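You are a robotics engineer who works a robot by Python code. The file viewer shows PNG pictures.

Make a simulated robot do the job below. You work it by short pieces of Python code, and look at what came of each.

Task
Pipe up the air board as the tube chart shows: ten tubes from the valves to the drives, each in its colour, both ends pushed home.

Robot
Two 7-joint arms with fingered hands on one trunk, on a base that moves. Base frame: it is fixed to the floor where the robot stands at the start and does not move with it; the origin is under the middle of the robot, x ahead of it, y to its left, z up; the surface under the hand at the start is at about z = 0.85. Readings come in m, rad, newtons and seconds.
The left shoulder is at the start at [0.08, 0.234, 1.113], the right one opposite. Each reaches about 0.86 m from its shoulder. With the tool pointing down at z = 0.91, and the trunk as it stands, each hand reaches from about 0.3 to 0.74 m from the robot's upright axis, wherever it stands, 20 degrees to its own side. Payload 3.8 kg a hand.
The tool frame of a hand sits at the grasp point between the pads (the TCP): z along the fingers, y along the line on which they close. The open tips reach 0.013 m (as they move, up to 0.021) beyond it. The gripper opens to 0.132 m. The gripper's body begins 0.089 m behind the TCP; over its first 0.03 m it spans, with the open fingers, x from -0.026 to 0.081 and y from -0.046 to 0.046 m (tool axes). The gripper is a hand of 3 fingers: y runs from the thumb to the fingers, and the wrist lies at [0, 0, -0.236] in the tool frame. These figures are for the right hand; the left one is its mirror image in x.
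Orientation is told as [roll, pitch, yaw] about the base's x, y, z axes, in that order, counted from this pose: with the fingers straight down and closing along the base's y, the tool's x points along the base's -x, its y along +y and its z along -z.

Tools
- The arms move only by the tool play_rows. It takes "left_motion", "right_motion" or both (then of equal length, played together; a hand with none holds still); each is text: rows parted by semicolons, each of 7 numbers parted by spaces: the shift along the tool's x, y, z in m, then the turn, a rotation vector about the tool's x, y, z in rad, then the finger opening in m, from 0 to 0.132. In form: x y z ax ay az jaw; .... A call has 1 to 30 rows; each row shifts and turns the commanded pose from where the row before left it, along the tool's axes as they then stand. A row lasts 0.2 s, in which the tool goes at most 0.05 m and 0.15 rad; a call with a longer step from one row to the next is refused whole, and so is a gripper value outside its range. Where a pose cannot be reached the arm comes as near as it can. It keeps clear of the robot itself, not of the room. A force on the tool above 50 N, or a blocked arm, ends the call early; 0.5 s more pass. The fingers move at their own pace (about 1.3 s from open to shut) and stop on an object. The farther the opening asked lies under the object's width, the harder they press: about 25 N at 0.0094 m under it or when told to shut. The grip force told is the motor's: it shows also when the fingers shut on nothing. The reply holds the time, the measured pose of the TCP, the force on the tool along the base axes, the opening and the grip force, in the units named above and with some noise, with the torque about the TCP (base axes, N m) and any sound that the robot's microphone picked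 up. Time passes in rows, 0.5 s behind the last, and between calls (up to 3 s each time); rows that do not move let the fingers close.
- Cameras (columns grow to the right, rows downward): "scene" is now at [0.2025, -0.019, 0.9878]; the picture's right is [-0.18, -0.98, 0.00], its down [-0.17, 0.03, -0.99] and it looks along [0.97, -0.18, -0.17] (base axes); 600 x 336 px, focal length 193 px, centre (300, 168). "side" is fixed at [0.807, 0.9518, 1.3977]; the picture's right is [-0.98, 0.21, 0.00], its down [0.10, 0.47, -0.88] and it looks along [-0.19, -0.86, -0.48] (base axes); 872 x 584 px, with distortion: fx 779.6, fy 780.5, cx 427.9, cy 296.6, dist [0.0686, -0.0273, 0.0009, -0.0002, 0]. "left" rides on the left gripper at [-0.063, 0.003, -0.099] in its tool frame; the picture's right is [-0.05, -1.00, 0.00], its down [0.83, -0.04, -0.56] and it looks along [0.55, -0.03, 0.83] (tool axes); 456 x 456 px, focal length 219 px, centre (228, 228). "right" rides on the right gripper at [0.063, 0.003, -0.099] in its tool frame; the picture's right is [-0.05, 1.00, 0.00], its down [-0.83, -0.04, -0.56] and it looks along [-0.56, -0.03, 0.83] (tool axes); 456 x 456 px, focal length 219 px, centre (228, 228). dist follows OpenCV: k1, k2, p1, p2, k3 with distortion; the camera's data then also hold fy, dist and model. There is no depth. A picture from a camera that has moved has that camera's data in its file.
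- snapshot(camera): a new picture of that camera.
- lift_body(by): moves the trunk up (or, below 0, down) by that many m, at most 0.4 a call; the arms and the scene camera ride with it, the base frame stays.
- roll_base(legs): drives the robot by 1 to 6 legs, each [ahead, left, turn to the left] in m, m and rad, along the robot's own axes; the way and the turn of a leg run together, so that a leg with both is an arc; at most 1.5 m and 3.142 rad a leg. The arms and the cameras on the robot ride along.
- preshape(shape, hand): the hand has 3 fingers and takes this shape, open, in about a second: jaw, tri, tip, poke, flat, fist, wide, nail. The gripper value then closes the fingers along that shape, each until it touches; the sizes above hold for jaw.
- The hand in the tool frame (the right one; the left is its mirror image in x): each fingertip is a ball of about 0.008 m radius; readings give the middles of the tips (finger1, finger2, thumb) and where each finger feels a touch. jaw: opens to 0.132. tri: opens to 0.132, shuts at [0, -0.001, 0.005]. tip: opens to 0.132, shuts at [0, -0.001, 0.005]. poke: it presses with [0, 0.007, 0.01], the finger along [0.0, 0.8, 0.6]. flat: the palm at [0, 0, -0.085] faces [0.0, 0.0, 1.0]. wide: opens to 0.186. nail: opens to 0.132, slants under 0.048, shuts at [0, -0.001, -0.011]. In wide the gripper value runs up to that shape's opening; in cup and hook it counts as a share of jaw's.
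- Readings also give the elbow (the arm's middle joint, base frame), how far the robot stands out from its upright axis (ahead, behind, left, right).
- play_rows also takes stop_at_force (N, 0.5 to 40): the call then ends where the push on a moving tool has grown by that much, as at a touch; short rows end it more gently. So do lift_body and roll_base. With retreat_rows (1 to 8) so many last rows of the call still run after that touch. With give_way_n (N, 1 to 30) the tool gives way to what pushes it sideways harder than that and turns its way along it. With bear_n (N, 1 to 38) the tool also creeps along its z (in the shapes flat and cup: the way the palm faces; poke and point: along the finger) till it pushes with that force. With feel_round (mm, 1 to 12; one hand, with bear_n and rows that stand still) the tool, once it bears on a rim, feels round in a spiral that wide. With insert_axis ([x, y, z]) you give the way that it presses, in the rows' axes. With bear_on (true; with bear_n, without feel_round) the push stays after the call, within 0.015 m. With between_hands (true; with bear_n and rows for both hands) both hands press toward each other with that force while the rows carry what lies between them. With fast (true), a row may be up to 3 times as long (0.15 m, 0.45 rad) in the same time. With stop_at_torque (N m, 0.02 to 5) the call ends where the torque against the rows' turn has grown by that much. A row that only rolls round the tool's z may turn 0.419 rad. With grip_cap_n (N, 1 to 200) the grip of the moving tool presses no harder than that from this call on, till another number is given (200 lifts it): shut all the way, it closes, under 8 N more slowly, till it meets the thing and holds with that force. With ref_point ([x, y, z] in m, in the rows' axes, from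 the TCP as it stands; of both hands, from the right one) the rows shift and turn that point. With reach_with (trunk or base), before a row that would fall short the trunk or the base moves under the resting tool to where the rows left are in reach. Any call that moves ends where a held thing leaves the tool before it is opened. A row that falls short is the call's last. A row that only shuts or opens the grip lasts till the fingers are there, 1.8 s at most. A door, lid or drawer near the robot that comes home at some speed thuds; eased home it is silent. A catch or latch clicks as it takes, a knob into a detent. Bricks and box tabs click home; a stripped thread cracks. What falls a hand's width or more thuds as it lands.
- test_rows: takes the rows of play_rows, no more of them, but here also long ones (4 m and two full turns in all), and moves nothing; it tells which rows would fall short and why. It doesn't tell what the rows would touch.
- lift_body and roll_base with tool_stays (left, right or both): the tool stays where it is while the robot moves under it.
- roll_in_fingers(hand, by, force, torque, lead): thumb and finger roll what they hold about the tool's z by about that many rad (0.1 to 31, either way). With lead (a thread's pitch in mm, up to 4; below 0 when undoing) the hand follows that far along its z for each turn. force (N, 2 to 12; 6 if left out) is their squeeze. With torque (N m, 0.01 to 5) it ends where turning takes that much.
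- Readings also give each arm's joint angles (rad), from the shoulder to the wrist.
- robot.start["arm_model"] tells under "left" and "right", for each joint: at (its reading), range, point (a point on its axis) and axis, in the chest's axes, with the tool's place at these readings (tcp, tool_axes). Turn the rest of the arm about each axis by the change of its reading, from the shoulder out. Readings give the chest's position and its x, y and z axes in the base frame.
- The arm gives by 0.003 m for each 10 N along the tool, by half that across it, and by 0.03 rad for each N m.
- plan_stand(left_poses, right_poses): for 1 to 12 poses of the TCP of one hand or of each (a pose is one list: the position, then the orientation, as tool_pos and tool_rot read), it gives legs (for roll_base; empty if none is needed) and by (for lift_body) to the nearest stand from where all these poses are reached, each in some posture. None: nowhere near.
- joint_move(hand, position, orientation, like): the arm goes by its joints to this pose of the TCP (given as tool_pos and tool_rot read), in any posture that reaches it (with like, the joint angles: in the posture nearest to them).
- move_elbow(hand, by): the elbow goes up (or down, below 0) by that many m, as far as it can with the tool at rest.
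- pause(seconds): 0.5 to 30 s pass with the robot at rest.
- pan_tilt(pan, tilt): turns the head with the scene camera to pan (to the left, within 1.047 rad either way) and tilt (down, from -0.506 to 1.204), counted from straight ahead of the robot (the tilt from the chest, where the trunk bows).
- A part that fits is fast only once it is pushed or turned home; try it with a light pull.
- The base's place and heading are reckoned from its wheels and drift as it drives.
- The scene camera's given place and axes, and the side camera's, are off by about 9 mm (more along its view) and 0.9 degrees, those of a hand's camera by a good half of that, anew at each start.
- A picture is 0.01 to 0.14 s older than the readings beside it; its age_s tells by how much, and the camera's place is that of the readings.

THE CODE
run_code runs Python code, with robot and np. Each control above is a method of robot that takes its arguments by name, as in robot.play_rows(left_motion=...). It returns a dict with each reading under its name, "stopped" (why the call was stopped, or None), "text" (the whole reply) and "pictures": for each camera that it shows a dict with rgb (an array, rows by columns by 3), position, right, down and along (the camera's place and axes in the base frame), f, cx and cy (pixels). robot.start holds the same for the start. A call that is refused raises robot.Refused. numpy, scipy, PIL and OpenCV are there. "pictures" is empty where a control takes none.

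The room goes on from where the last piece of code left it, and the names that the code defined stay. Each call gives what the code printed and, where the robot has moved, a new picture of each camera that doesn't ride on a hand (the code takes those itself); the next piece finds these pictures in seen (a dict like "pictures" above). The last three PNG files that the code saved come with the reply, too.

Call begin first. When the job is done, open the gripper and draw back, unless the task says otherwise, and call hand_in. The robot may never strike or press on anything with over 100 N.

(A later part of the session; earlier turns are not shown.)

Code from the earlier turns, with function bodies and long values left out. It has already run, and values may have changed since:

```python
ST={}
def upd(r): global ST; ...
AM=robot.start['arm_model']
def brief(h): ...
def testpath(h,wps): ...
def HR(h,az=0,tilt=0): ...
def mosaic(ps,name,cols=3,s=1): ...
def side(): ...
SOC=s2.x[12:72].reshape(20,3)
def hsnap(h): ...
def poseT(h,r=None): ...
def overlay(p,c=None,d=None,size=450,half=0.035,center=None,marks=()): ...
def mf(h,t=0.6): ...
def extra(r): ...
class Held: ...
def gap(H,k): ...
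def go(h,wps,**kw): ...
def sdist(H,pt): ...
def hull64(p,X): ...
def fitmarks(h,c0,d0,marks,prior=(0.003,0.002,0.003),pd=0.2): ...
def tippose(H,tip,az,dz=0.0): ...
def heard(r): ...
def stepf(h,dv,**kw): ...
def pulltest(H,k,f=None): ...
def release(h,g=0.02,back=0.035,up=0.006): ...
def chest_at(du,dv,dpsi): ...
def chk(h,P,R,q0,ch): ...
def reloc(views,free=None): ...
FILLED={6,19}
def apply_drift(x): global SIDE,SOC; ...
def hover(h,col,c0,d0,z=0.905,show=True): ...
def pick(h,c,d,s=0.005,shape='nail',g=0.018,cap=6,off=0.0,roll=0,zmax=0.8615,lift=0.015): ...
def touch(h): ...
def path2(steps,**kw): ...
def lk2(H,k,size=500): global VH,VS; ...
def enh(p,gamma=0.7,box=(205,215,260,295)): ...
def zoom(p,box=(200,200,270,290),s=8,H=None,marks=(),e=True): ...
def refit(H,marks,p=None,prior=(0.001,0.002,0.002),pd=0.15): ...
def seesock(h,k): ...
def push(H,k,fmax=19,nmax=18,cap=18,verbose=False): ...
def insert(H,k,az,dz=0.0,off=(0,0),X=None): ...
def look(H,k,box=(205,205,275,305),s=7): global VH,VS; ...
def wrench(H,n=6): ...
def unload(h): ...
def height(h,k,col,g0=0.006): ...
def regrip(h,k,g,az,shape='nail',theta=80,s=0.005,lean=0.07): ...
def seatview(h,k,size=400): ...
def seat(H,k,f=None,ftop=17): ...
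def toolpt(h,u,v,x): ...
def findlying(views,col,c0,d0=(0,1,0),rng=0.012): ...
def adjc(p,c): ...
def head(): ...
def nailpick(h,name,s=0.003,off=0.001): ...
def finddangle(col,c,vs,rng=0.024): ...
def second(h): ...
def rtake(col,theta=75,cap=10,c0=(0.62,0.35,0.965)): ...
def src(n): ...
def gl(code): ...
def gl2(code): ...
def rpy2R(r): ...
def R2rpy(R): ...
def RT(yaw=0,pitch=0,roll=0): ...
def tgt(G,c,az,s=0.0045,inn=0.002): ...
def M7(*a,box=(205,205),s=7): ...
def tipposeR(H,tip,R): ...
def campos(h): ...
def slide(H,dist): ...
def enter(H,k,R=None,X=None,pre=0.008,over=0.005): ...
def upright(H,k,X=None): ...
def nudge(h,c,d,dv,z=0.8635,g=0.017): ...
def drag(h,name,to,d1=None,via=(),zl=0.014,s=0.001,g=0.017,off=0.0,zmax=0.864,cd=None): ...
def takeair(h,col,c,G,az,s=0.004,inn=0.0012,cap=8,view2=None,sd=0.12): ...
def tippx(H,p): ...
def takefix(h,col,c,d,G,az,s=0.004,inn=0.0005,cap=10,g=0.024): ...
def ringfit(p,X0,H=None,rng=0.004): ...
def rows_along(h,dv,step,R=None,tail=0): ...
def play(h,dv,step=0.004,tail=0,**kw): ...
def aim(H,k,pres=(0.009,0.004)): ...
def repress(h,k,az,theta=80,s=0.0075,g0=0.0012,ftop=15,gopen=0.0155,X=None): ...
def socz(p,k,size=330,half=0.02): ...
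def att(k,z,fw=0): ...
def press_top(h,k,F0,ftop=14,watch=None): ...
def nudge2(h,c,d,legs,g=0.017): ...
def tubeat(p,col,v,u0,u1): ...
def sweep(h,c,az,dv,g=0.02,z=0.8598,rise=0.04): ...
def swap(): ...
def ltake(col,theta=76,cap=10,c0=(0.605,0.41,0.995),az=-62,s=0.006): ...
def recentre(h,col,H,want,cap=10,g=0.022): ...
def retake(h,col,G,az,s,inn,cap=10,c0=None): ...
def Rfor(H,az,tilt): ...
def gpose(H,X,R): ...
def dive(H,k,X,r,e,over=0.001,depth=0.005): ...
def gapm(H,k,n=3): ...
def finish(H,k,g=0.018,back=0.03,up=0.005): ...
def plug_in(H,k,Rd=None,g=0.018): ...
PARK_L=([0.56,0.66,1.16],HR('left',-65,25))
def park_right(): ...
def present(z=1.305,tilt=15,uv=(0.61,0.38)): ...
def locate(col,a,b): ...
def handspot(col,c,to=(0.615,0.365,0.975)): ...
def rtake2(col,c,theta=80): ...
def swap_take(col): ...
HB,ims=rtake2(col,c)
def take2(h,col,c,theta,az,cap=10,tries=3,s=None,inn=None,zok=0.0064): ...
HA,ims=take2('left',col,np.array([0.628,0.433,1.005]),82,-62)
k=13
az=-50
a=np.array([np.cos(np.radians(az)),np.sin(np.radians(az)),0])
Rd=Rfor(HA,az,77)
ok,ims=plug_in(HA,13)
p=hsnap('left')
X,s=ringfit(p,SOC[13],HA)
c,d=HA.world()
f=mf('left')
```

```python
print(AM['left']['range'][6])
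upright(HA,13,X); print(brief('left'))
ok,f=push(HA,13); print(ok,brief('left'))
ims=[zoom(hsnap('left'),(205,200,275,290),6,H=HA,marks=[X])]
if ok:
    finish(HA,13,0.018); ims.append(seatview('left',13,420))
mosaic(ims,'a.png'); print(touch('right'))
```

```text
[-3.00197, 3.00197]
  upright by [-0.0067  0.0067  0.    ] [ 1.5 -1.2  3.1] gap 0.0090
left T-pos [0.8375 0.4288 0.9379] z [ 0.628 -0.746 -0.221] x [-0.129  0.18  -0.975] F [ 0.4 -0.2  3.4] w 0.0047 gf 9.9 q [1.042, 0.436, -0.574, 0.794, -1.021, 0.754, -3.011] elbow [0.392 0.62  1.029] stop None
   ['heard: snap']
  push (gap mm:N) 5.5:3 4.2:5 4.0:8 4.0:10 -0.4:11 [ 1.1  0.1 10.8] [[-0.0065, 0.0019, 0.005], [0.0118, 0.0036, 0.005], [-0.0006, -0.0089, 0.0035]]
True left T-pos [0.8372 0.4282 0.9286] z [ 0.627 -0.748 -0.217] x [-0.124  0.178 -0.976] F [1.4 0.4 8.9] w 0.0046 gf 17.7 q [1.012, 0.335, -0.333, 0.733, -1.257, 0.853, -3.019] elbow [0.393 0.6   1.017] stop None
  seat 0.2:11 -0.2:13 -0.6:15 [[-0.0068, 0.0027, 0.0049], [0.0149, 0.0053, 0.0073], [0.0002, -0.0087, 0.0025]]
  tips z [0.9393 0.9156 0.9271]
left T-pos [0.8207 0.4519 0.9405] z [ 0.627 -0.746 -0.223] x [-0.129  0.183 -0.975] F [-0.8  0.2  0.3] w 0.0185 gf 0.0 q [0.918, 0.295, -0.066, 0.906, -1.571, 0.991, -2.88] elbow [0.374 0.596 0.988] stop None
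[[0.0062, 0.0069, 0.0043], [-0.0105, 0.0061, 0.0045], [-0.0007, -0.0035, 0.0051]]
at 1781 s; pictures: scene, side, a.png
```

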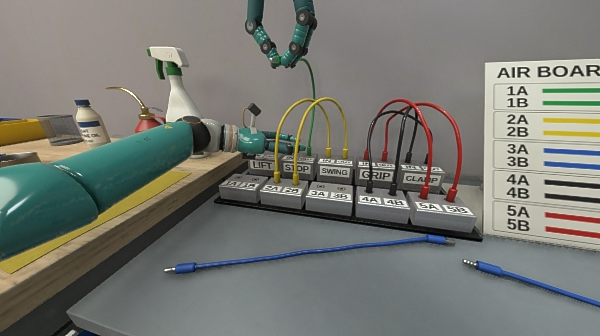

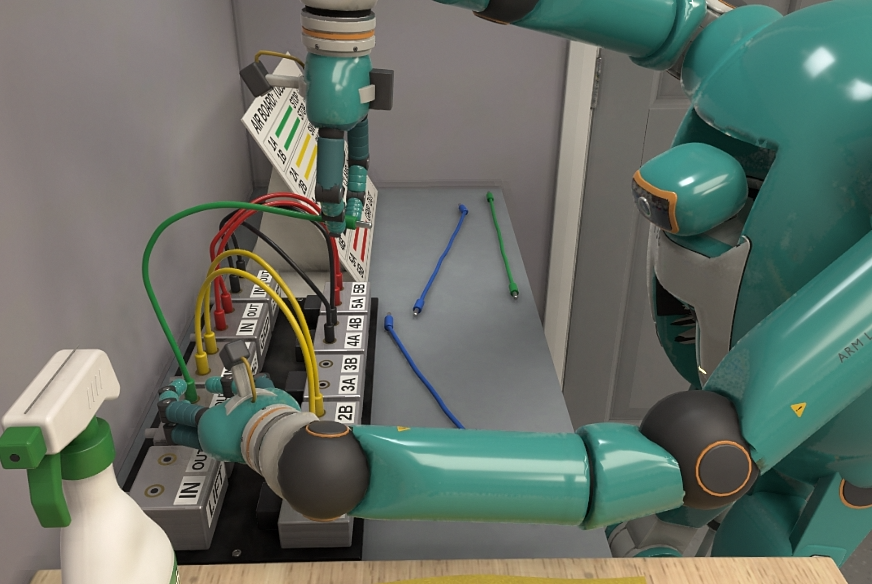

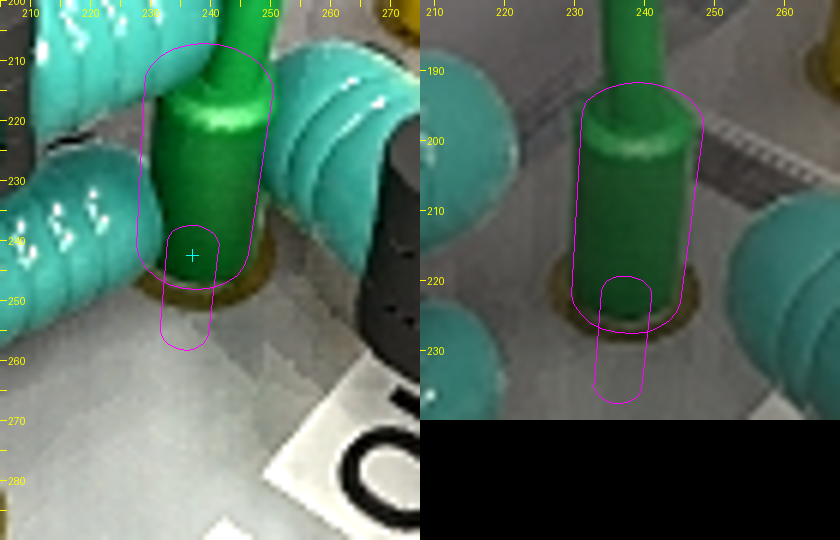

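```python
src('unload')
r=upd(robot.move_elbow(hand='left',by=0.03)); print(brief('left'))
p=hsnap('left'); s_=side()
mosaic([socz(p,13,450),socz(p,14,450),socz(s_,13,450),socz(s_,14,450)],'a.png',cols=4)
```

```text
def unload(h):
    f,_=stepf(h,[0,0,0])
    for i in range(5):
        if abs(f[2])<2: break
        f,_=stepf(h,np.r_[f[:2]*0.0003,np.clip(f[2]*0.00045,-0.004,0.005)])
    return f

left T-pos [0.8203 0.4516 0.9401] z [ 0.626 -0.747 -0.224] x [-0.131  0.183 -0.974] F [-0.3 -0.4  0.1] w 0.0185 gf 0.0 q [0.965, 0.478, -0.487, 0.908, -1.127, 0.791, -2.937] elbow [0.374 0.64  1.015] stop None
at 1783 s; pictures: scene, side, a.png
```

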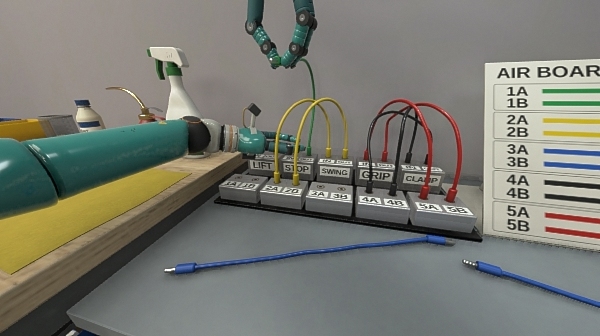

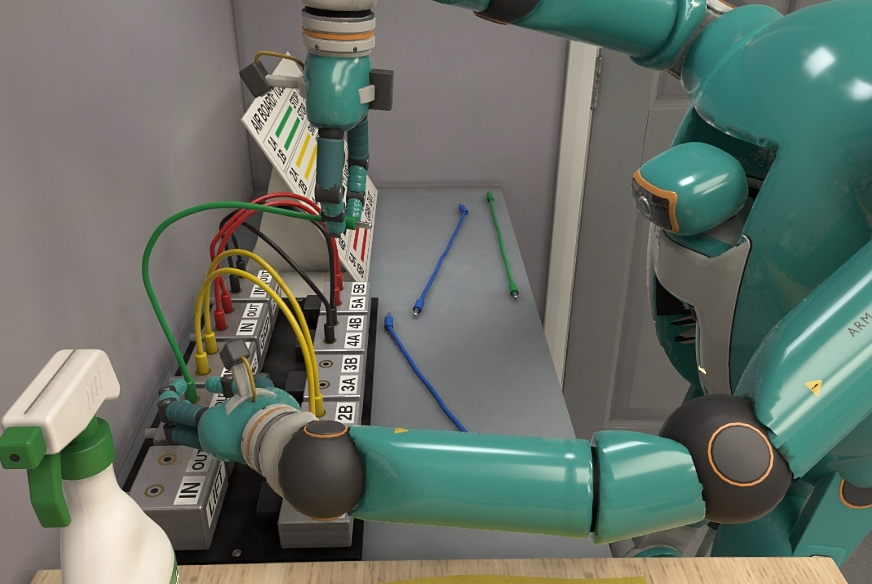

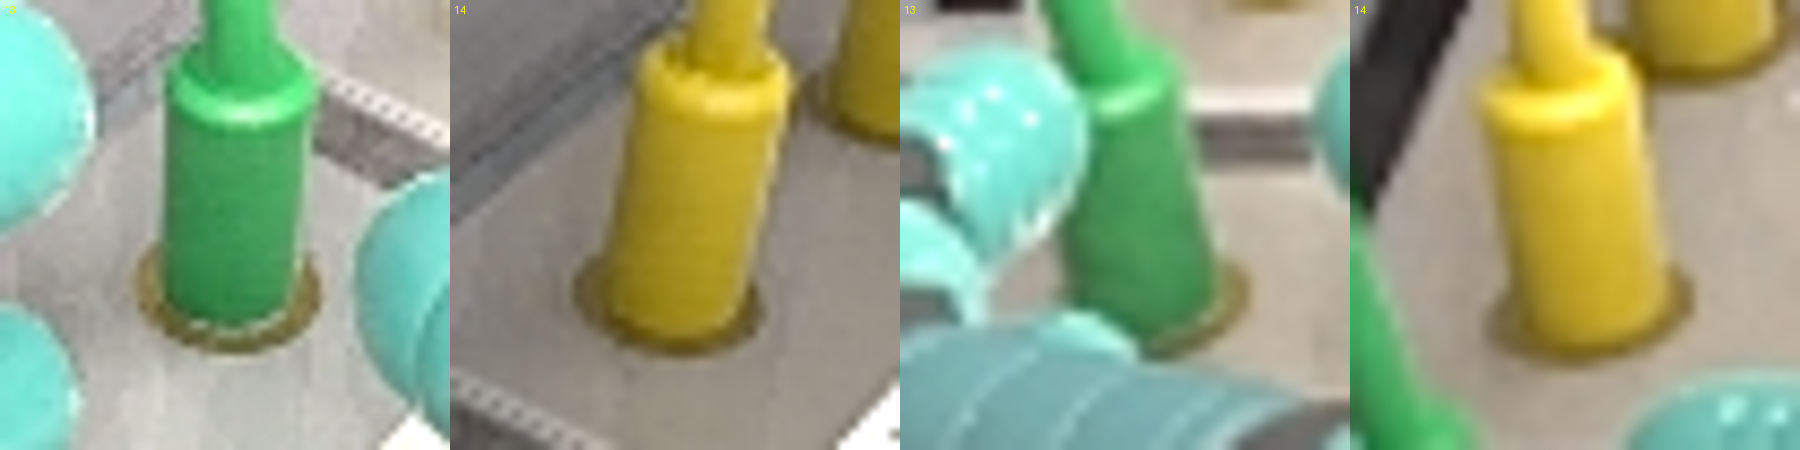

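```python
def unload(h,keep=6):
    f,_=stepf(h,[0,0,0])
    for i in range(6):
        if f[2]<keep+1.5: break
        f,_=stepf(h,np.r_[f[:2]*0.0002,np.clip((f[2]-keep)*0.0002,0.0003,0.0015)])
    print('  unloaded to',f.round(1)); return f
ims=repress('left',13,-50,theta=75,X=SOC[13]+[-0.0002,0,0],ftop=16,gopen=0.017)
p=hsnap('left'); s_=side()
mosaic(ims+[socz(p,13,420),socz(s_,13,420)],'a.png',cols=3); print(touch('right'))
```

```text
left T-pos [0.8232 0.4422 0.9378] z [ 0.625 -0.737 -0.256] x [-0.162  0.198 -0.967] F [-0.1 -0.3  0.6] w 0.0185 gf 0.1 q [0.983, 0.476, -0.525, 0.918, -1.162, 0.761, -2.868] elbow [0.377 0.637 1.018] stop None
[] [-0.0004  0.0002  0.0009] tips z [0.941  0.9189 0.9302]
  grip left w 0.0054 gf 6.1 touch [[-0.0059, 0.0025, 0.0052], [0.0112, 0.0065, 0.0072], [-0.0014, -0.0076, 0.0059]] tips [[-0.0119, 0.0066, 0.0065], [0.0112, 0.0113, 0.0038], [0.0006, -0.0143, 0.0038]]
  seat 0.2:4 0.6:8 -0.3:10 -1.3:14 -1.2:16 [[-0.0064, 0.0042, 0.0062], [0.0109, 0.0055, 0.0074], [-0.0002, -0.0058, 0.0057]]
tips z [0.9391 0.9158 0.927 ]
  unloaded to [ 0.1 -0.2  8.1]
left T-pos [0.816  0.4526 0.938 ] z [ 0.614 -0.744 -0.262] x [-0.171  0.198 -0.965] F [ 0.3 -0.1  0.6] w 0.0167 gf 0.0 q [0.97, 0.504, -0.52, 0.937, -1.152, 0.789, -2.859] elbow [0.375 0.647 1.019] stop None
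[[0.0061, 0.0079, 0.0044], [-0.0109, 0.0056, 0.0056], [-0.0013, -0.0045, 0.0049]]
at 1801 s; pictures: scene, side, a.png
```

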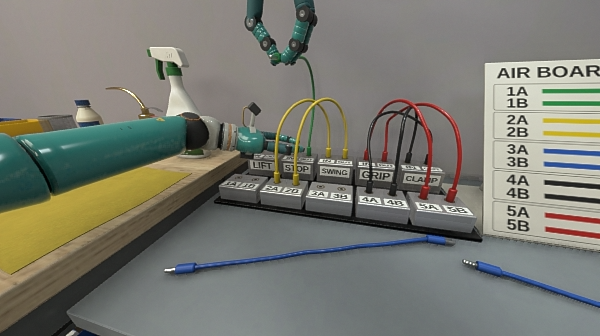

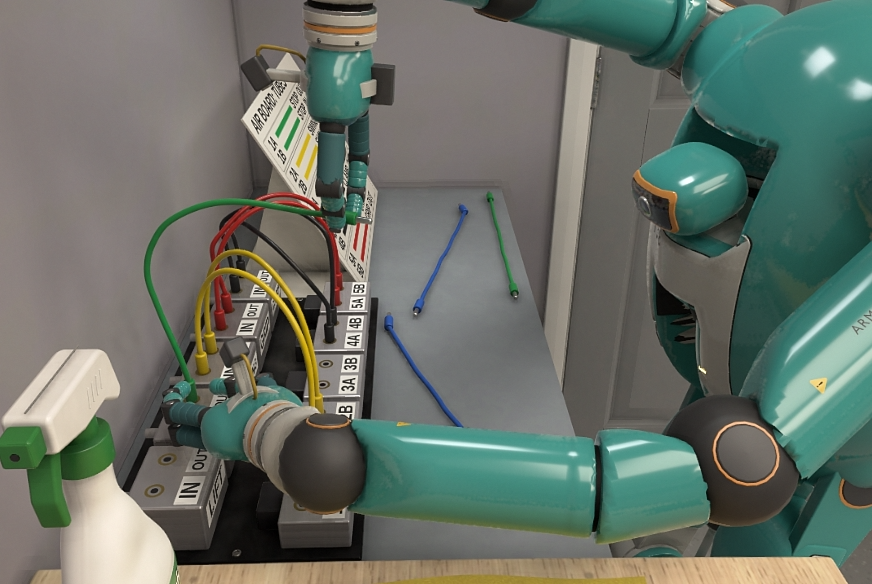

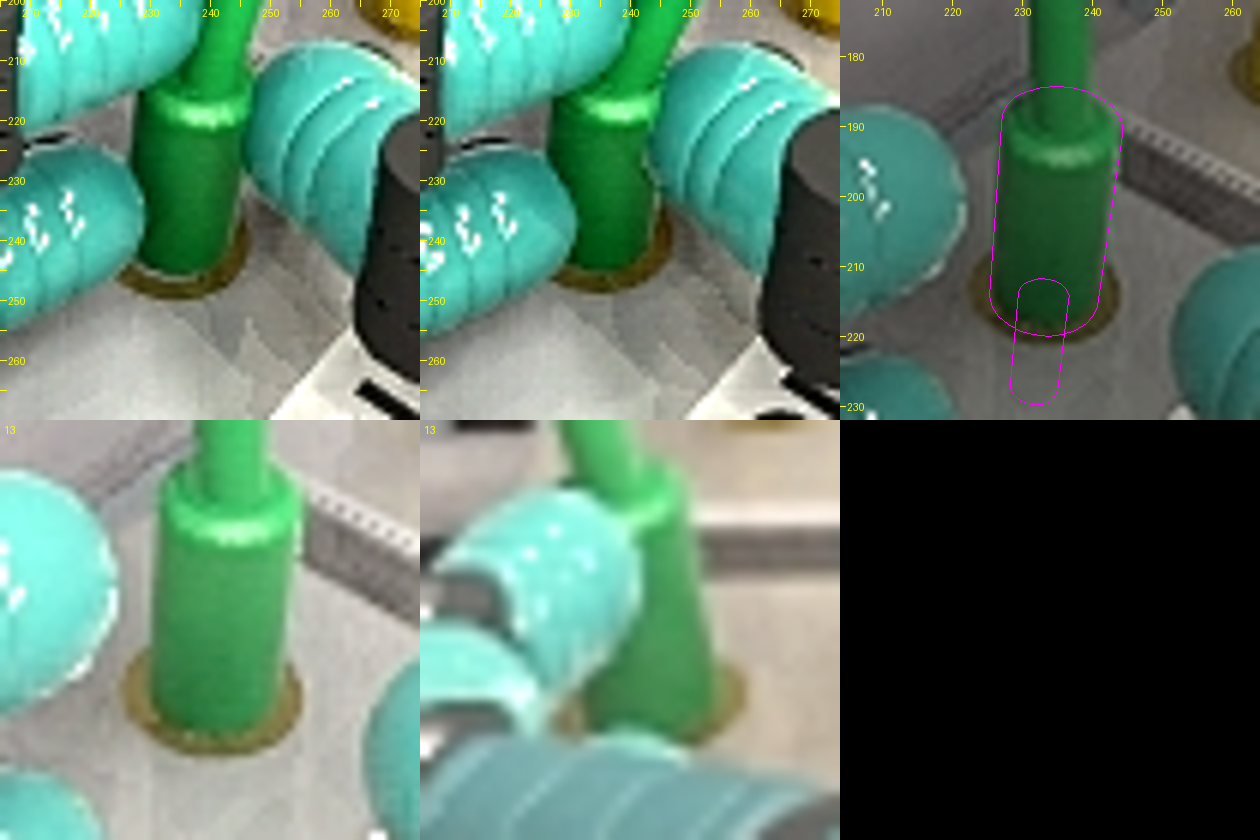

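```python
r=go('left',[((0.785,0.50,0.975),HR('left',-52,72)),((0.72,0.57,1.04),HR('left',-56,62)),((0.65,0.61,1.10),HR('left',-60,48)),PARK_L],step=0.02)
print(touch('right')); VH=hsnap('right'); c,d=HB.world()
mosaic([zoom(VH,(205,195,275,285),6,H=HB),overlay(side(),c,d,540,0.035)],'a.png')
```

```text
left T-pos [0.5586 0.6571 1.1595] z [ 0.18  -0.377 -0.909] x [-0.387  0.822 -0.417] F [ 0.9 -0.  -1. ] w 0.0167 gf 0.0 q [1.293, 1.379, -0.599, 1.552, -1.175, 1.74, -2.286] elbow [0.257 0.799 1.233] stop None
[[0.0051, 0.0071, 0.005], [-0.0108, 0.0063, 0.0051], [-0.0006, -0.004, 0.005]]
at 1805 s; pictures: scene, side, a.png
```

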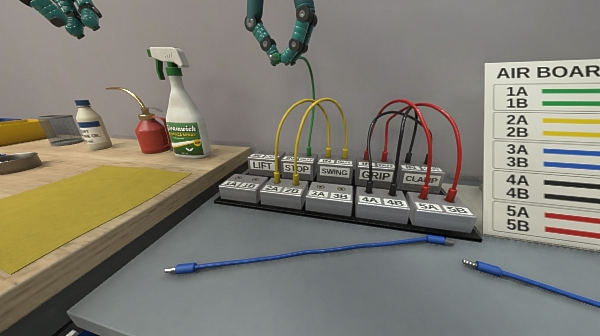

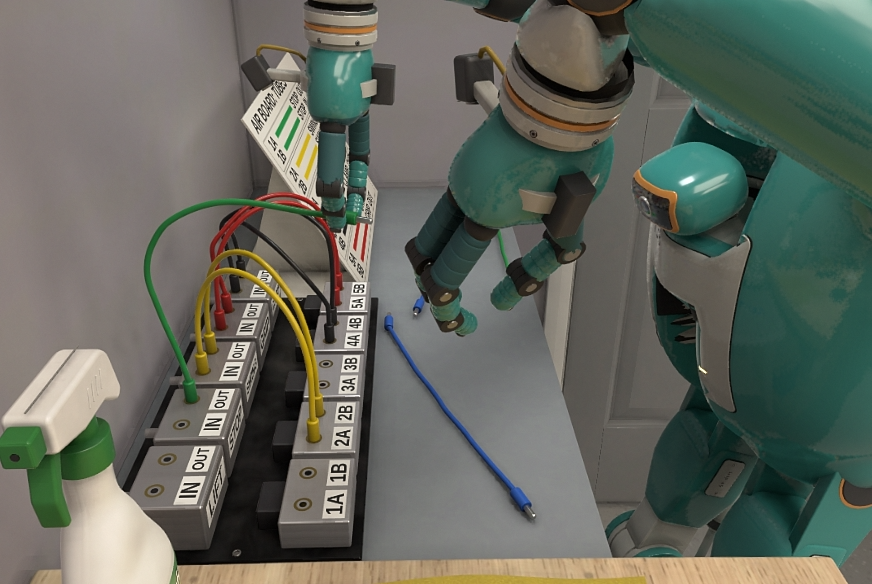

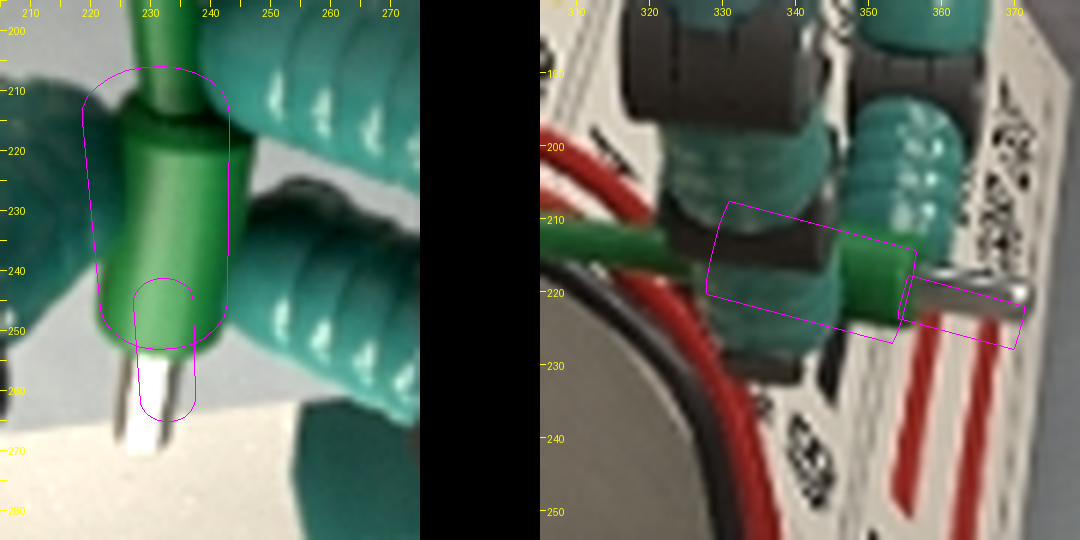

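```python
refit(HB,M7(('s',120,125),('s',256,140),('s',97,305),('s',228,320),('s',160,358),('p',115,420),('p',173,420),('p',143,455),box=(205,195),s=6))
r=go('left',[((0.54,0.72,1.20),PARK_L[1])])
k=0; az=10; a=np.array([np.cos(np.radians(az)),np.sin(np.radians(az)),0]); Rd=Rfor(HB,az,81); print(Rd@HB.d)
wps=[((0.665,0.48,1.07),HR('right',-8,25)),((0.665,0.53,0.995),Rfor(HB,3,56)),tipposeR(HB,SOC[k]-a*0.007+[0,0,0.016],Rd)]
print(testpath('right',wps+[tipposeR(HB,SOC[k]-a*0.004+[0,0,-0.018],Rd)])[:300])
r=go('right',wps,step=0.012,astep=0.06); upd(robot.pause(seconds=0.6)); look(HB,k)
```

```text
held c [-0.0042  0.0015  0.0054] d [-0.9888 -0.1489 -0.0054] res [ 0.3  0.7 -0.1  1.2 -1.  -0.8 -1.  -0.1  0.7  0.   0.3 -0.3  0.1]
left T-pos [0.5416 0.7209 1.2005] z [ 0.18  -0.386 -0.905] x [-0.384  0.819 -0.426] F [0.  0.3 0.3] w 0.0167 gf 0.1 q [1.353, 1.426, -0.576, 1.342, -1.162, 1.895, -2.452] elbow [0.246 0.8   1.25 ] stop None
[-0.1593 -0.0281 -0.9868]
every row is in reach
right fingertips at the last pose, as now bent (base frame): [[0.805, 0.395, 0.913], [0.802, 0.391, 0.89], [0.802, 0.415, 0.898]]
right T-pos [0.696  0.5595 0.9351] z [ 0.971  0.171 -0.167] x [0.137 0.175 0.975] F [-0.6 -0.1  0.4] w 0.0046 gf 10.6 q [1.798, -0.283, -2.131, 0.913, -2.578, 1.319, 0.539] elbow [0.44  0.283 1.154] stop None
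[[0.0062, 0.0069, 0.0052], [-0.0104, 0.0066, 0.0054], [-0.0004, -0.0035, 0.0049]]
at 1813 s; pictures: scene, side, a.png
```

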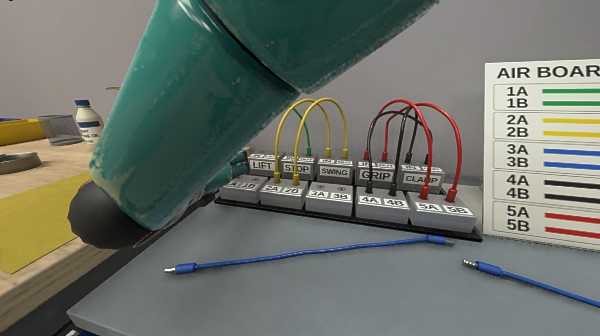

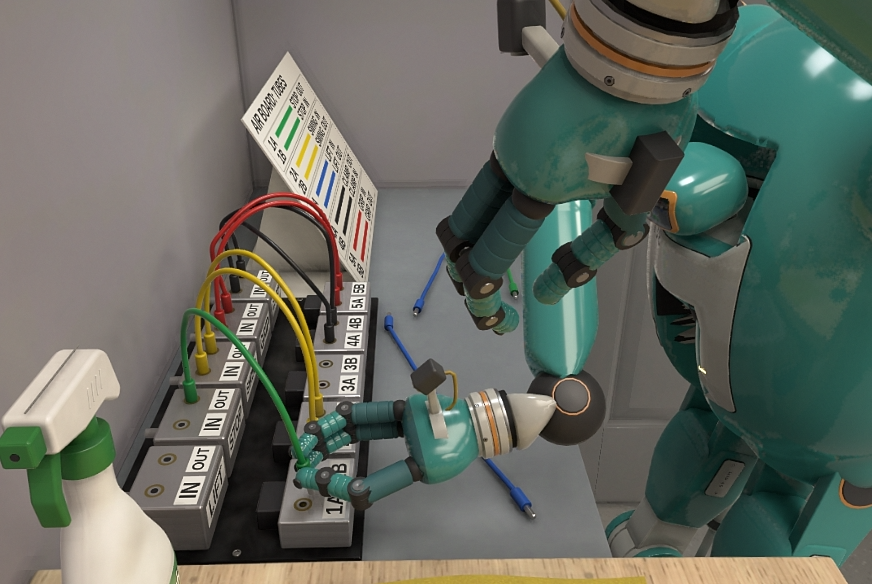

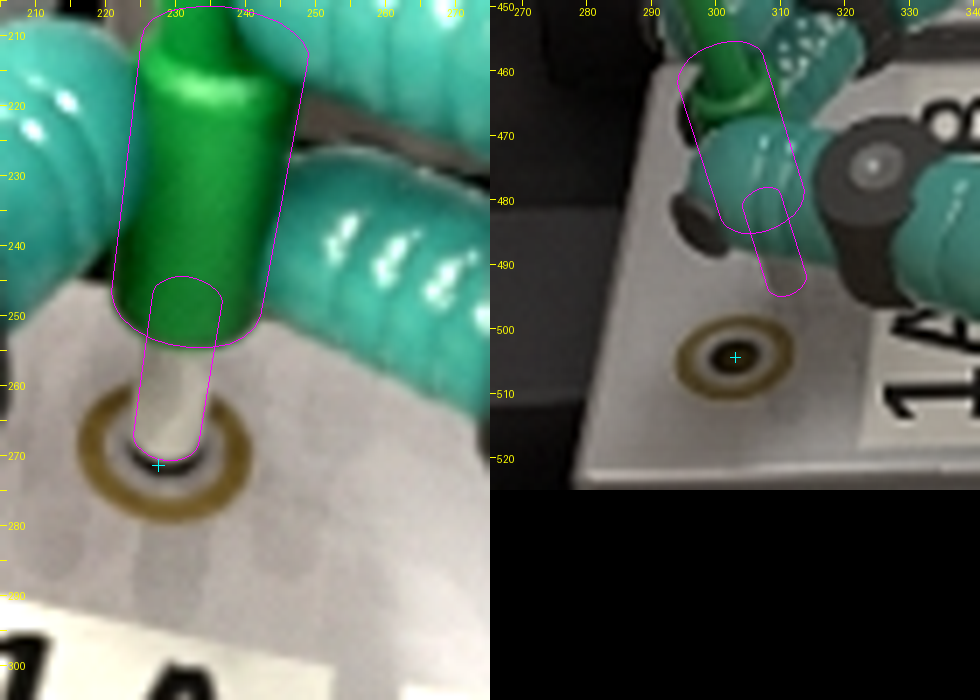

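```python
def dive(H,k,X,r,e,over=0.001,depth=0.005):
    h=H.h; play(h,e+r*over,0.001,stop_at_force=1.5); s1=ST['stopped'] is not None
    play(h,[0,0,-depth],0.001,stop_at_force=2.5); f=mf(h)
    if gap(H,k)>0.0120 and f[2]<1.5:
        play(h,[0,0,-(gap(H,k)-0.0108)],0.001,stop_at_force=2.5); f=mf(h)
    print('  dive: touched',s1,'gap %.4f'%gap(H,k),f.round(1))
    return gap(H,k)<0.0132
ok,ims=plug_in(HB,0); print(ok,FILLED,brief('right')); mosaic(ims+[socz(hsnap('right'),0,420)],'a.png',cols=4)
```

```text
ring 0.31 off [ 0.0018 -0.0002] along 0.0171 across [-0.001  -0.     -0.0008]
  ring 0.33 off [ 0.0014 -0.0002] along 0.0046 across [0.0008 0.0003 0.0006]
  ring 0.32 off [0.0014 0.0004] along 0.0038 across [-0.      0.0002 -0.    ]
  dive: touched False gap 0.0119 [-0.2  1.   2.5]
  upright by [-0.0057 -0.0005  0.    ] [1.7 0.8 2.4] gap 0.0115
   ['heard: snap']
  push (gap mm:N) 8.0:4 7.1:5 4.2:9 3.8:11 3.1:13 -0.4:11 [-1.2 -0.1 10.9] [[0.0076, 0.0069, 0.0051], [-0.012, 0.0069, 0.0072], [-0.0007, -0.0039, 0.0056]]
  seat -0.1:14 [[0.0073, 0.0076, 0.0055], [-0.0119, 0.0075, 0.0077], [-0.0003, -0.0047, 0.0047]]
  tips z [0.9199 0.8965 0.905 ]
  unloaded to [-0.3 -0.4  6.6]
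right T-pos [0.6698 0.5533 0.9151] z [ 0.972  0.173 -0.161] x [0.131 0.174 0.976] F [ 0.2  1.  -0.2] w 0.0182 gf 0.0 q [1.773, -0.309, -2.147, 0.969, -2.594, 1.398, 0.592] elbow [0.434 0.287 1.147] stop None
True {0, 2, 3, 6, 7, 8, 9, 13, 14, 15, 16, 17, 18, 19} right T-pos [0.6698 0.5533 0.9151] z [ 0.972  0.173 -0.161] x [0.131 0.174 0.976] F [ 0.2  1.  -0.2] w 0.0182 gf 0.0 q [1.773, -0.309, -2.147, 0.969, -2.594, 1.398, 0.592] elbow [0.434 0.287 1.147] stop None
at 1838 s; pictures: scene, side, a.png
```

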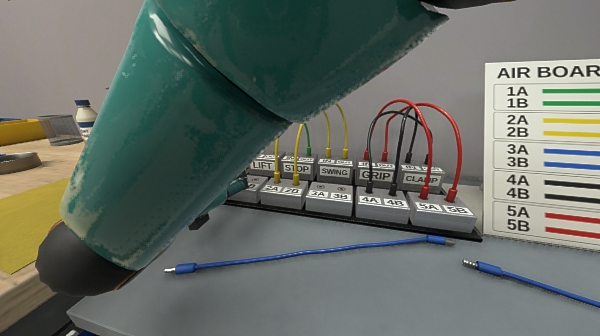

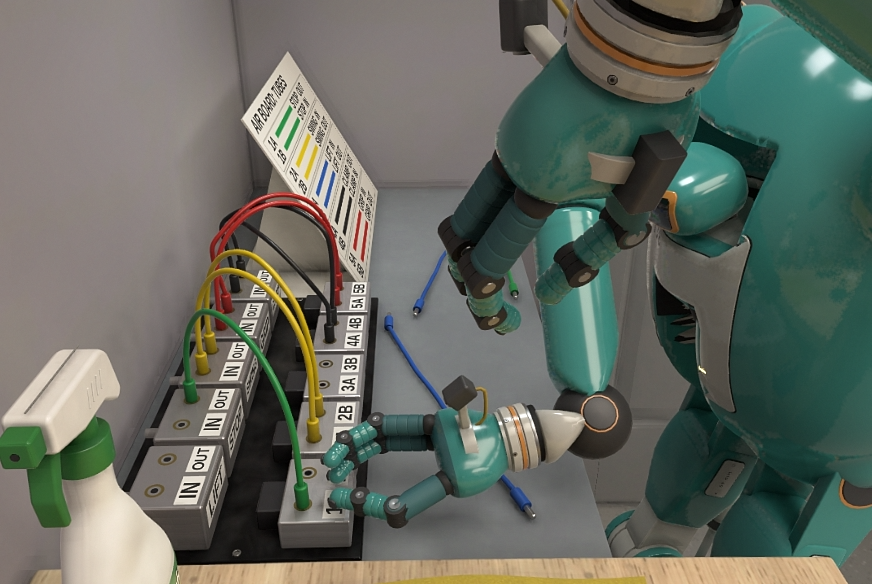

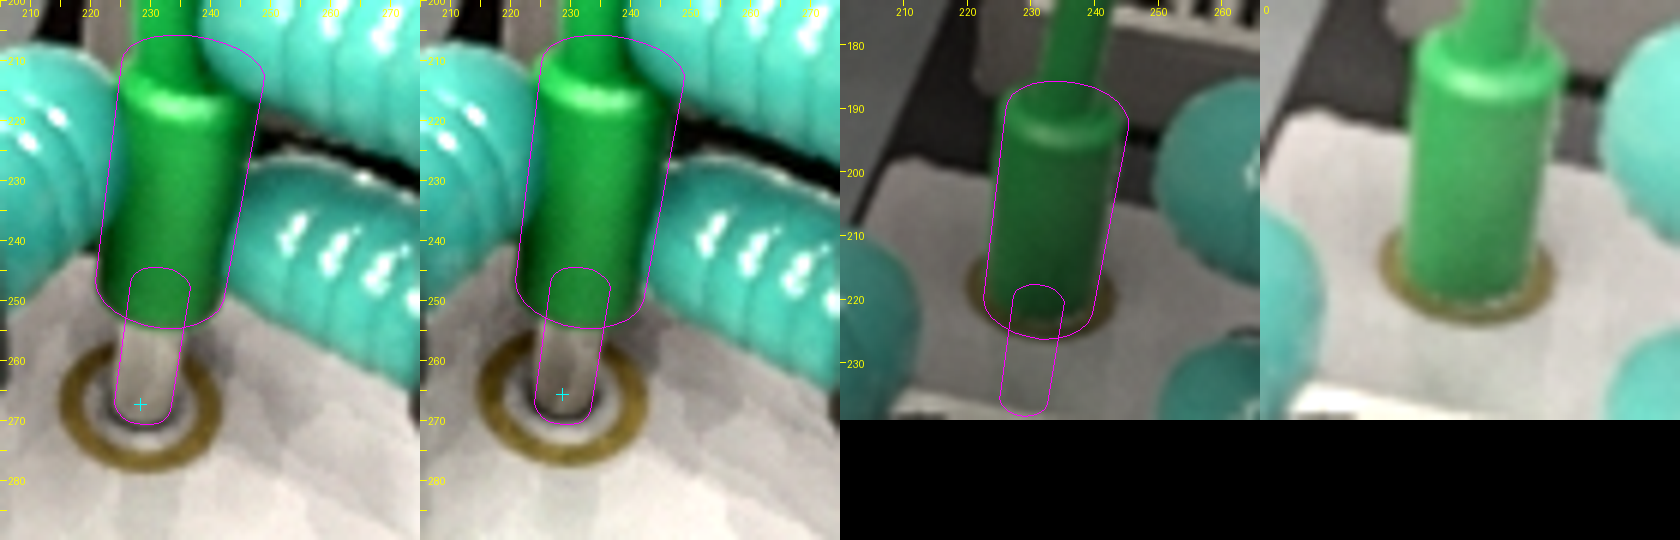

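```python
ims=repress('right',0,10,theta=80,X=SOC[0]+[0.001,0.0002,0],ftop=17,gopen=0.017,g0=0.0008)
p=hsnap('right'); s_=side()
mosaic(ims+[socz(p,0,420),socz(s_,0,420),socz(s_,13,420)],'a.png',cols=3)
```

```text
right T-pos [0.6838 0.5526 0.9147] z [ 0.97   0.171 -0.17 ] x [0.168 0.026 0.986] F [-0.3  0.3 -1.4] w 0.0182 gf 0.0 q [1.747, -0.286, -2.124, 0.937, -2.628, 1.365, 0.712] elbow [0.44  0.279 1.14 ] stop None
[] [ 0.0005 -0.0014  0.0012] tips z [0.9206 0.8972 0.9092]
  grip right w 0.0066 gf 5.8 touch [None, [-0.011, 0.0062, 0.0059], [0.0001, -0.0071, 0.0048]] tips [[0.0117, 0.0067, 0.0063], [-0.0118, 0.0132, 0.0037], [-0.0001, -0.0142, 0.0035]]
  seat 0.3:4 0.1:9 -0.4:13 -0.6:17 [[0.0043, 0.0038, 0.0064], [-0.0123, 0.006, 0.0055], [0.0001, -0.0055, 0.004]]
tips z [0.9209 0.8973 0.9086]
  unloaded to [0.2 0.5 6.8]
right T-pos [0.6708 0.5524 0.9152] z [ 0.97   0.171 -0.174] x [0.17  0.037 0.985] F [-0.3  0.9 -1.3] w 0.0169 gf 0.1 q [1.763, -0.288, -2.114, 0.983, -2.618, 1.403, 0.714] elbow [0.436 0.28  1.148] stop None
at 1855 s; pictures: scene, side, a.png
```

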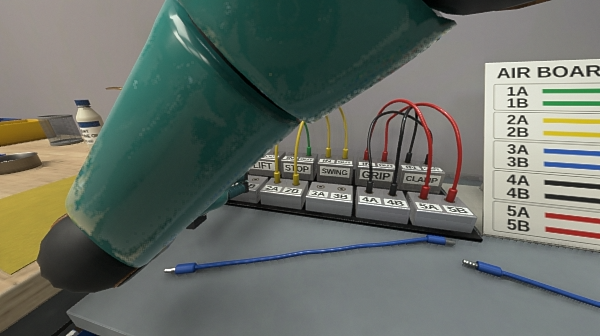

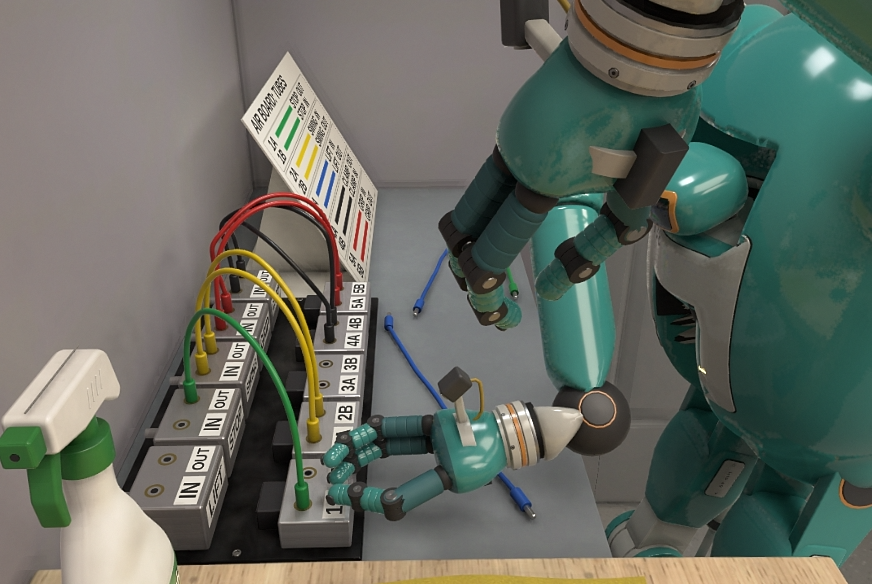

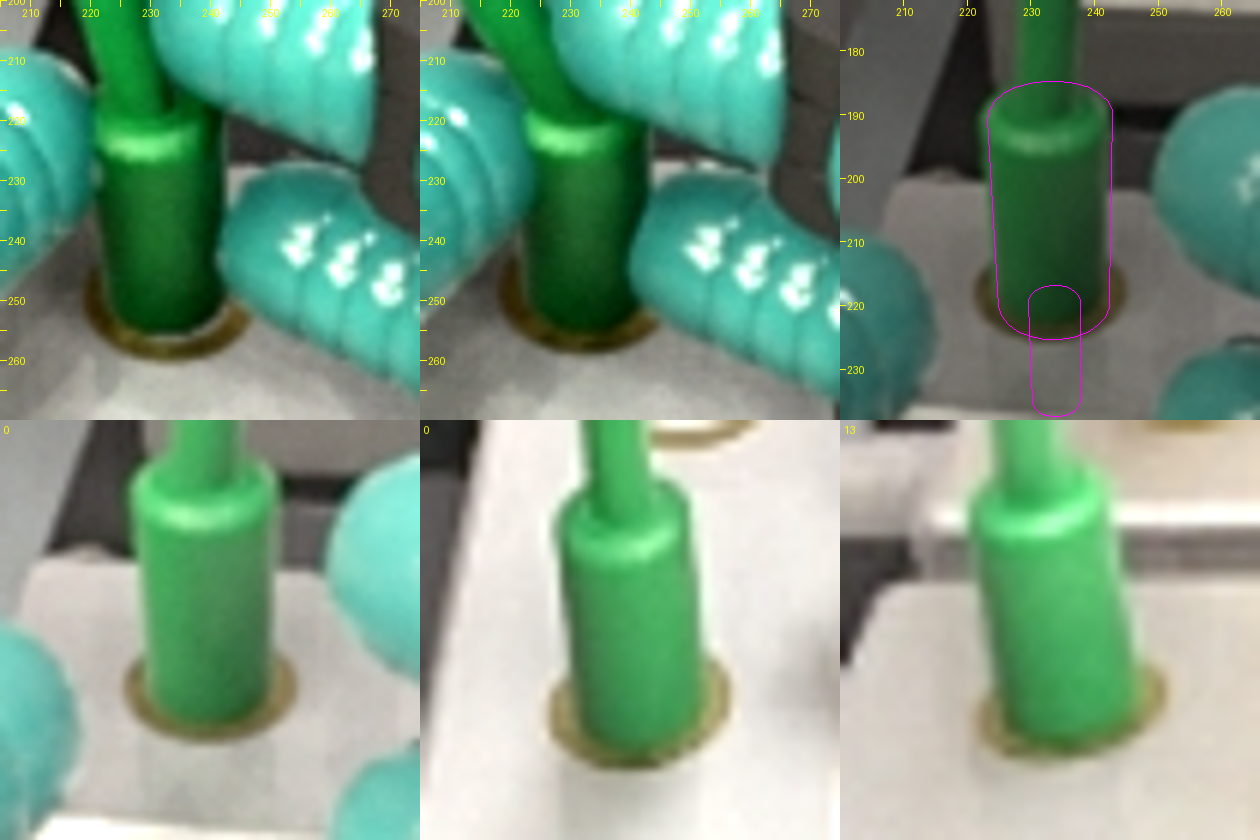

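```python
r=go('right',[((0.64,0.53,0.95),HR('right',8,68)),((0.62,0.47,0.99),HR('right',0,60))],step=0.015)
park_right()
r=go('left',[PARK_L,((0.56,0.45,1.07),HR('left',-85,5)),((0.50,0.25,0.98),HR('left',-88,0))])
print(testpath('left',[((0.463,0.062,0.95),HR('left',-89,0)),((0.463,0.062,0.84),HR('left',-89,0))])[:400])
print(testpath('left',[((0.598,0.116,0.95),HR('left',-101,0)),((0.598,0.116,0.84),HR('left',-101,0))])[:400])
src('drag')
```

```text
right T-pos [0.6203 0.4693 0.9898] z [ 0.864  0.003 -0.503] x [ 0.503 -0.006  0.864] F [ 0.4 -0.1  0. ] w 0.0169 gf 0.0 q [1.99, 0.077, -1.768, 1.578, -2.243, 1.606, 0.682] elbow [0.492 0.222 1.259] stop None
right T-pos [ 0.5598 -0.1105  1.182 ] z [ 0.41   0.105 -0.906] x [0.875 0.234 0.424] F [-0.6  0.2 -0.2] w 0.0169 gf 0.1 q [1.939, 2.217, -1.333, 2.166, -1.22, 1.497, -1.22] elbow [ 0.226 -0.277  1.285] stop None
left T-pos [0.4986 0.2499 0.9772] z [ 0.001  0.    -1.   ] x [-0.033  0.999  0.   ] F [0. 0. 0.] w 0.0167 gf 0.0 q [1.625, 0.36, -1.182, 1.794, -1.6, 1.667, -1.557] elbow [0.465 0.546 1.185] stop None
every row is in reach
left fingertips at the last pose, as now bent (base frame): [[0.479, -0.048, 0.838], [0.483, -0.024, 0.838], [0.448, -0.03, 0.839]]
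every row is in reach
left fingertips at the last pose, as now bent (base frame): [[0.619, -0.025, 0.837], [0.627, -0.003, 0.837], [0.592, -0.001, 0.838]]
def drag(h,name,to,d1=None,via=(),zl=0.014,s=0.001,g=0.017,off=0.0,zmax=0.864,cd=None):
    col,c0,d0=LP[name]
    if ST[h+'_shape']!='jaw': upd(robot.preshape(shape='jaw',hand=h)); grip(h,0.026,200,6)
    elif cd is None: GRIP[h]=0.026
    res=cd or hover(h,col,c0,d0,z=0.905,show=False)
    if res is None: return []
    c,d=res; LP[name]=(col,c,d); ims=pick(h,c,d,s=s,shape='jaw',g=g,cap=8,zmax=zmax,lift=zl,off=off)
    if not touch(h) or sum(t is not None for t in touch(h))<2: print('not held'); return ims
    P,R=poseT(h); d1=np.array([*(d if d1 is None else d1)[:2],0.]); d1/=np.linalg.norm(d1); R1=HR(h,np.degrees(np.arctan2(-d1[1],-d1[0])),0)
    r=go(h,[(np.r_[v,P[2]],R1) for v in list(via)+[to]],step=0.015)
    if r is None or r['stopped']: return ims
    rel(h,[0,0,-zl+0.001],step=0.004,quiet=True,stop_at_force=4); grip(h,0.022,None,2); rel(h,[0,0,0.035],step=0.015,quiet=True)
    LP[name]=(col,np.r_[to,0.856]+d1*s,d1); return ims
at 1868 s; pictures: scene, side
```

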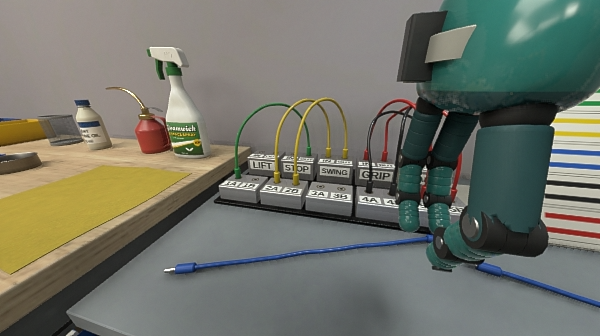

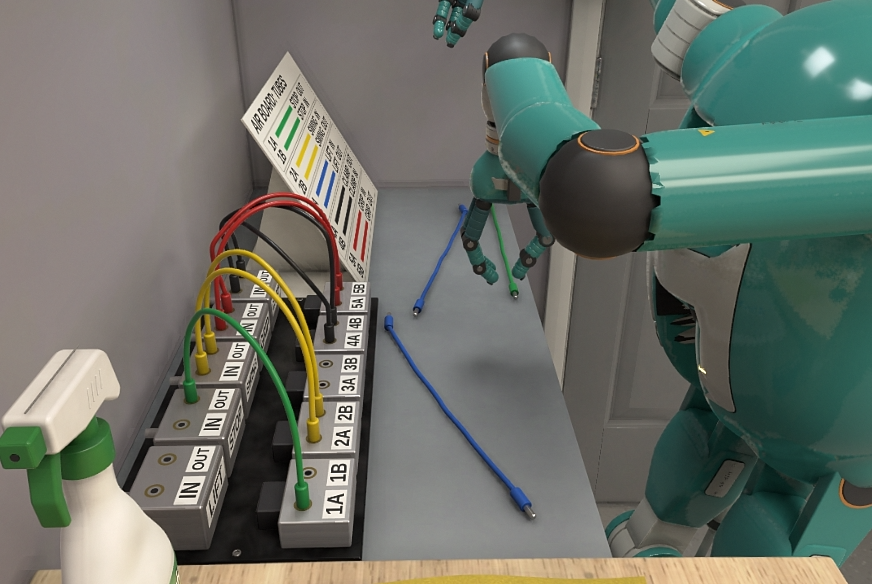

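```python
r=go('left',[((0.47,0.10,0.95),HR('left',-89,0))])
ok,ims=nailpick('left','grn2'); print(ok); mosaic(ims,'a.png')
```

```text
left T-pos [0.4703 0.0996 0.9527] z [-0.003  0.002 -1.   ] x [-0.022  1.     0.002] F [ 0.7 -0.1 -0.1] w 0.0167 gf 0.2 q [1.749, -0.086, -1.234, 1.379, -1.637, 1.6, -1.517] elbow [0.45  0.397 1.185] stop None
  grip left w 0.0257 gf 0.0 touch None tips [[-0.0119, 0.0215, -0.0105], [0.0125, 0.0209, -0.011], [0.0002, -0.0218, -0.0118]]
left T-pos [0.4613 0.0616 0.892 ] z [-0.001  0.002 -1.   ] x [-0.015  1.     0.002] F [-0.1  0.6 -0.5] w 0.0257 gf 0.1 q [1.702, -0.241, -1.33, 1.197, -1.698, 1.501, -1.56] elbow [0.433 0.357 1.155] stop None
plug [0.4628 0.0775 0.856 ] [-0.029   0.9996  0.    ] [0.52]
  above: err [ 0.0015 -0.0007]
  down True tips z [0.8583 0.8584 0.8598] None
  shut 0.0094 5.7 [[-0.0099, 0.0062, -0.01], [0.0119, 0.0076, -0.0089], [0.0005, -0.0067, -0.0105]] [0.858  0.8575 0.8593]
  lifted 0.0079 6.1 [[-0.01, 0.0051, -0.0096], [0.0107, 0.0049, -0.01], [0.0004, -0.0068, -0.0098]]
  grip left w 0.0071 gf 13.9 touch [[-0.0085, 0.006, -0.0099], [0.0111, 0.0054, -0.0103], [0.0004, -0.0059, -0.01]] tips [[-0.0118, 0.0112, -0.0113], [0.0119, 0.0106, -0.0113], [-0.0002, -0.0116, -0.0114]]
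True
at 1885 s; pictures: scene, side, a.png
```

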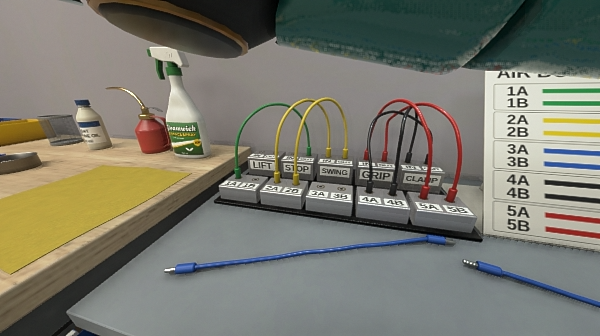

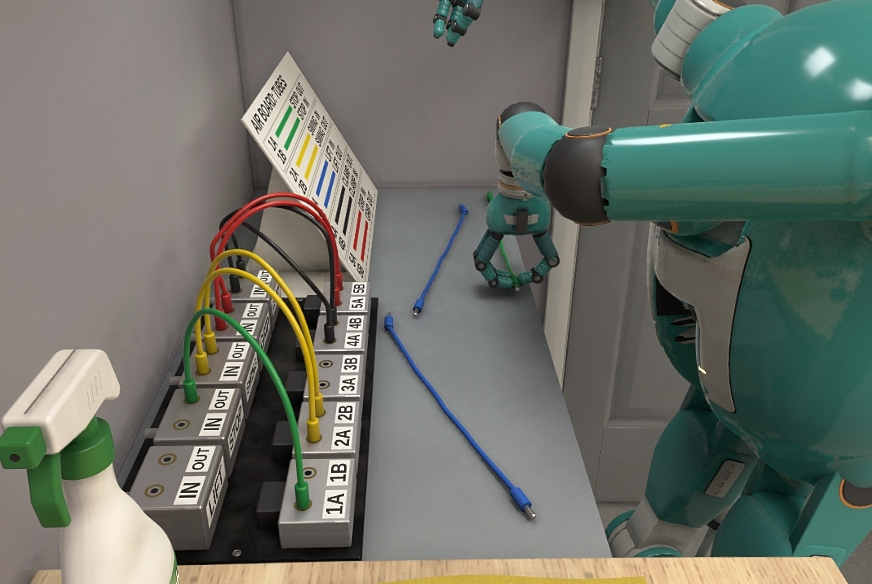

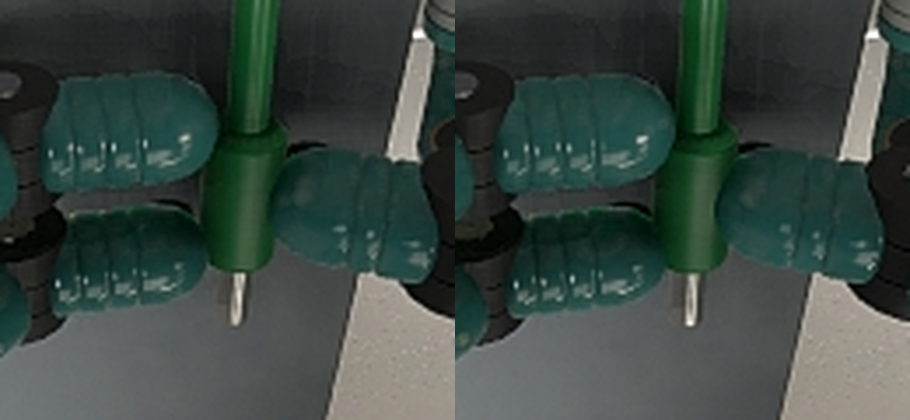

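```python
P,R=poseT('left'); r=go('left',[(P+[0.01,0.03,0.04],R),((0.50,0.24,0.93),HR('left',-88,0))],step=0.015)
print(present()); upd(robot.pause(seconds=3))
P,R=poseT('left'); c,scs=finddangle('green',P-np.array([-0.0246,0.1327,0.2959]),[side(),head()],rng=0.036)
mosaic([overlay(p,c,np.array([0,0,-1.]),400,0.06) for p in (side(),head())],'a.png')
```

```text
left T-pos [0.5002 0.2406 0.9304] z [-0.001  0.002 -1.   ] x [-0.037  0.999  0.002] F [ 0.2 -0.2 -1. ] w 0.007 gf 14.7 q [1.621, 0.328, -1.316, 1.754, -1.639, 1.539, -1.557] elbow [0.465 0.534 1.177] stop None
left T-pos [0.4991 0.242  1.0102] z [-0.003  0.004 -1.   ] x [-0.037  0.999  0.004] F [ 1.1  0.3 -0.1] w 0.0068 gf 14.1 q [1.738, 0.368, -1.196, 1.756, -1.492, 1.642, -1.557] elbow [0.463 0.535 1.226] stop None
left T-pos [0.5747 0.2953 1.0499] z [ 0.003 -0.004 -1.   ] x [-0.084  0.996 -0.005] F [-0.8  0.2 -0.3] w 0.0062 gf 14.2 q [1.761, 0.478, -1.152, 1.56, -1.459, 1.702, -1.794] elbow [0.457 0.568 1.244] stop None
left T-pos [0.5906 0.3608 1.1686] z [ 0.022 -0.139 -0.99 ] x [-0.142  0.98  -0.14 ] F [-0.3 -0.4 -0.3] w 0.0061 gf 13.8 q [1.861, 0.705, -1.023, 1.494, -1.271, 1.777, -1.915] elbow [0.427 0.627 1.297] stop None
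left T-pos [0.6102 0.3799 1.3059] z [ 0.042 -0.256 -0.966] x [-0.166  0.951 -0.259] F [ 0.3 -0.4 -1.1] w 0.0062 gf 14.2 q [2.147, 0.721, -1.133, 1.066, -1.051, 1.862, -2.14] elbow [0.394 0.599 1.377] stop None
[[-0.0092, 0.0054, -0.0067], [0.011, 0.0048, -0.0088], [0.0012, -0.0064, -0.0079]]
True
dangling [0.638  0.2518 1.0037] [0.56, 0.55]
at 1898 s; pictures: scene, side, a.png
```

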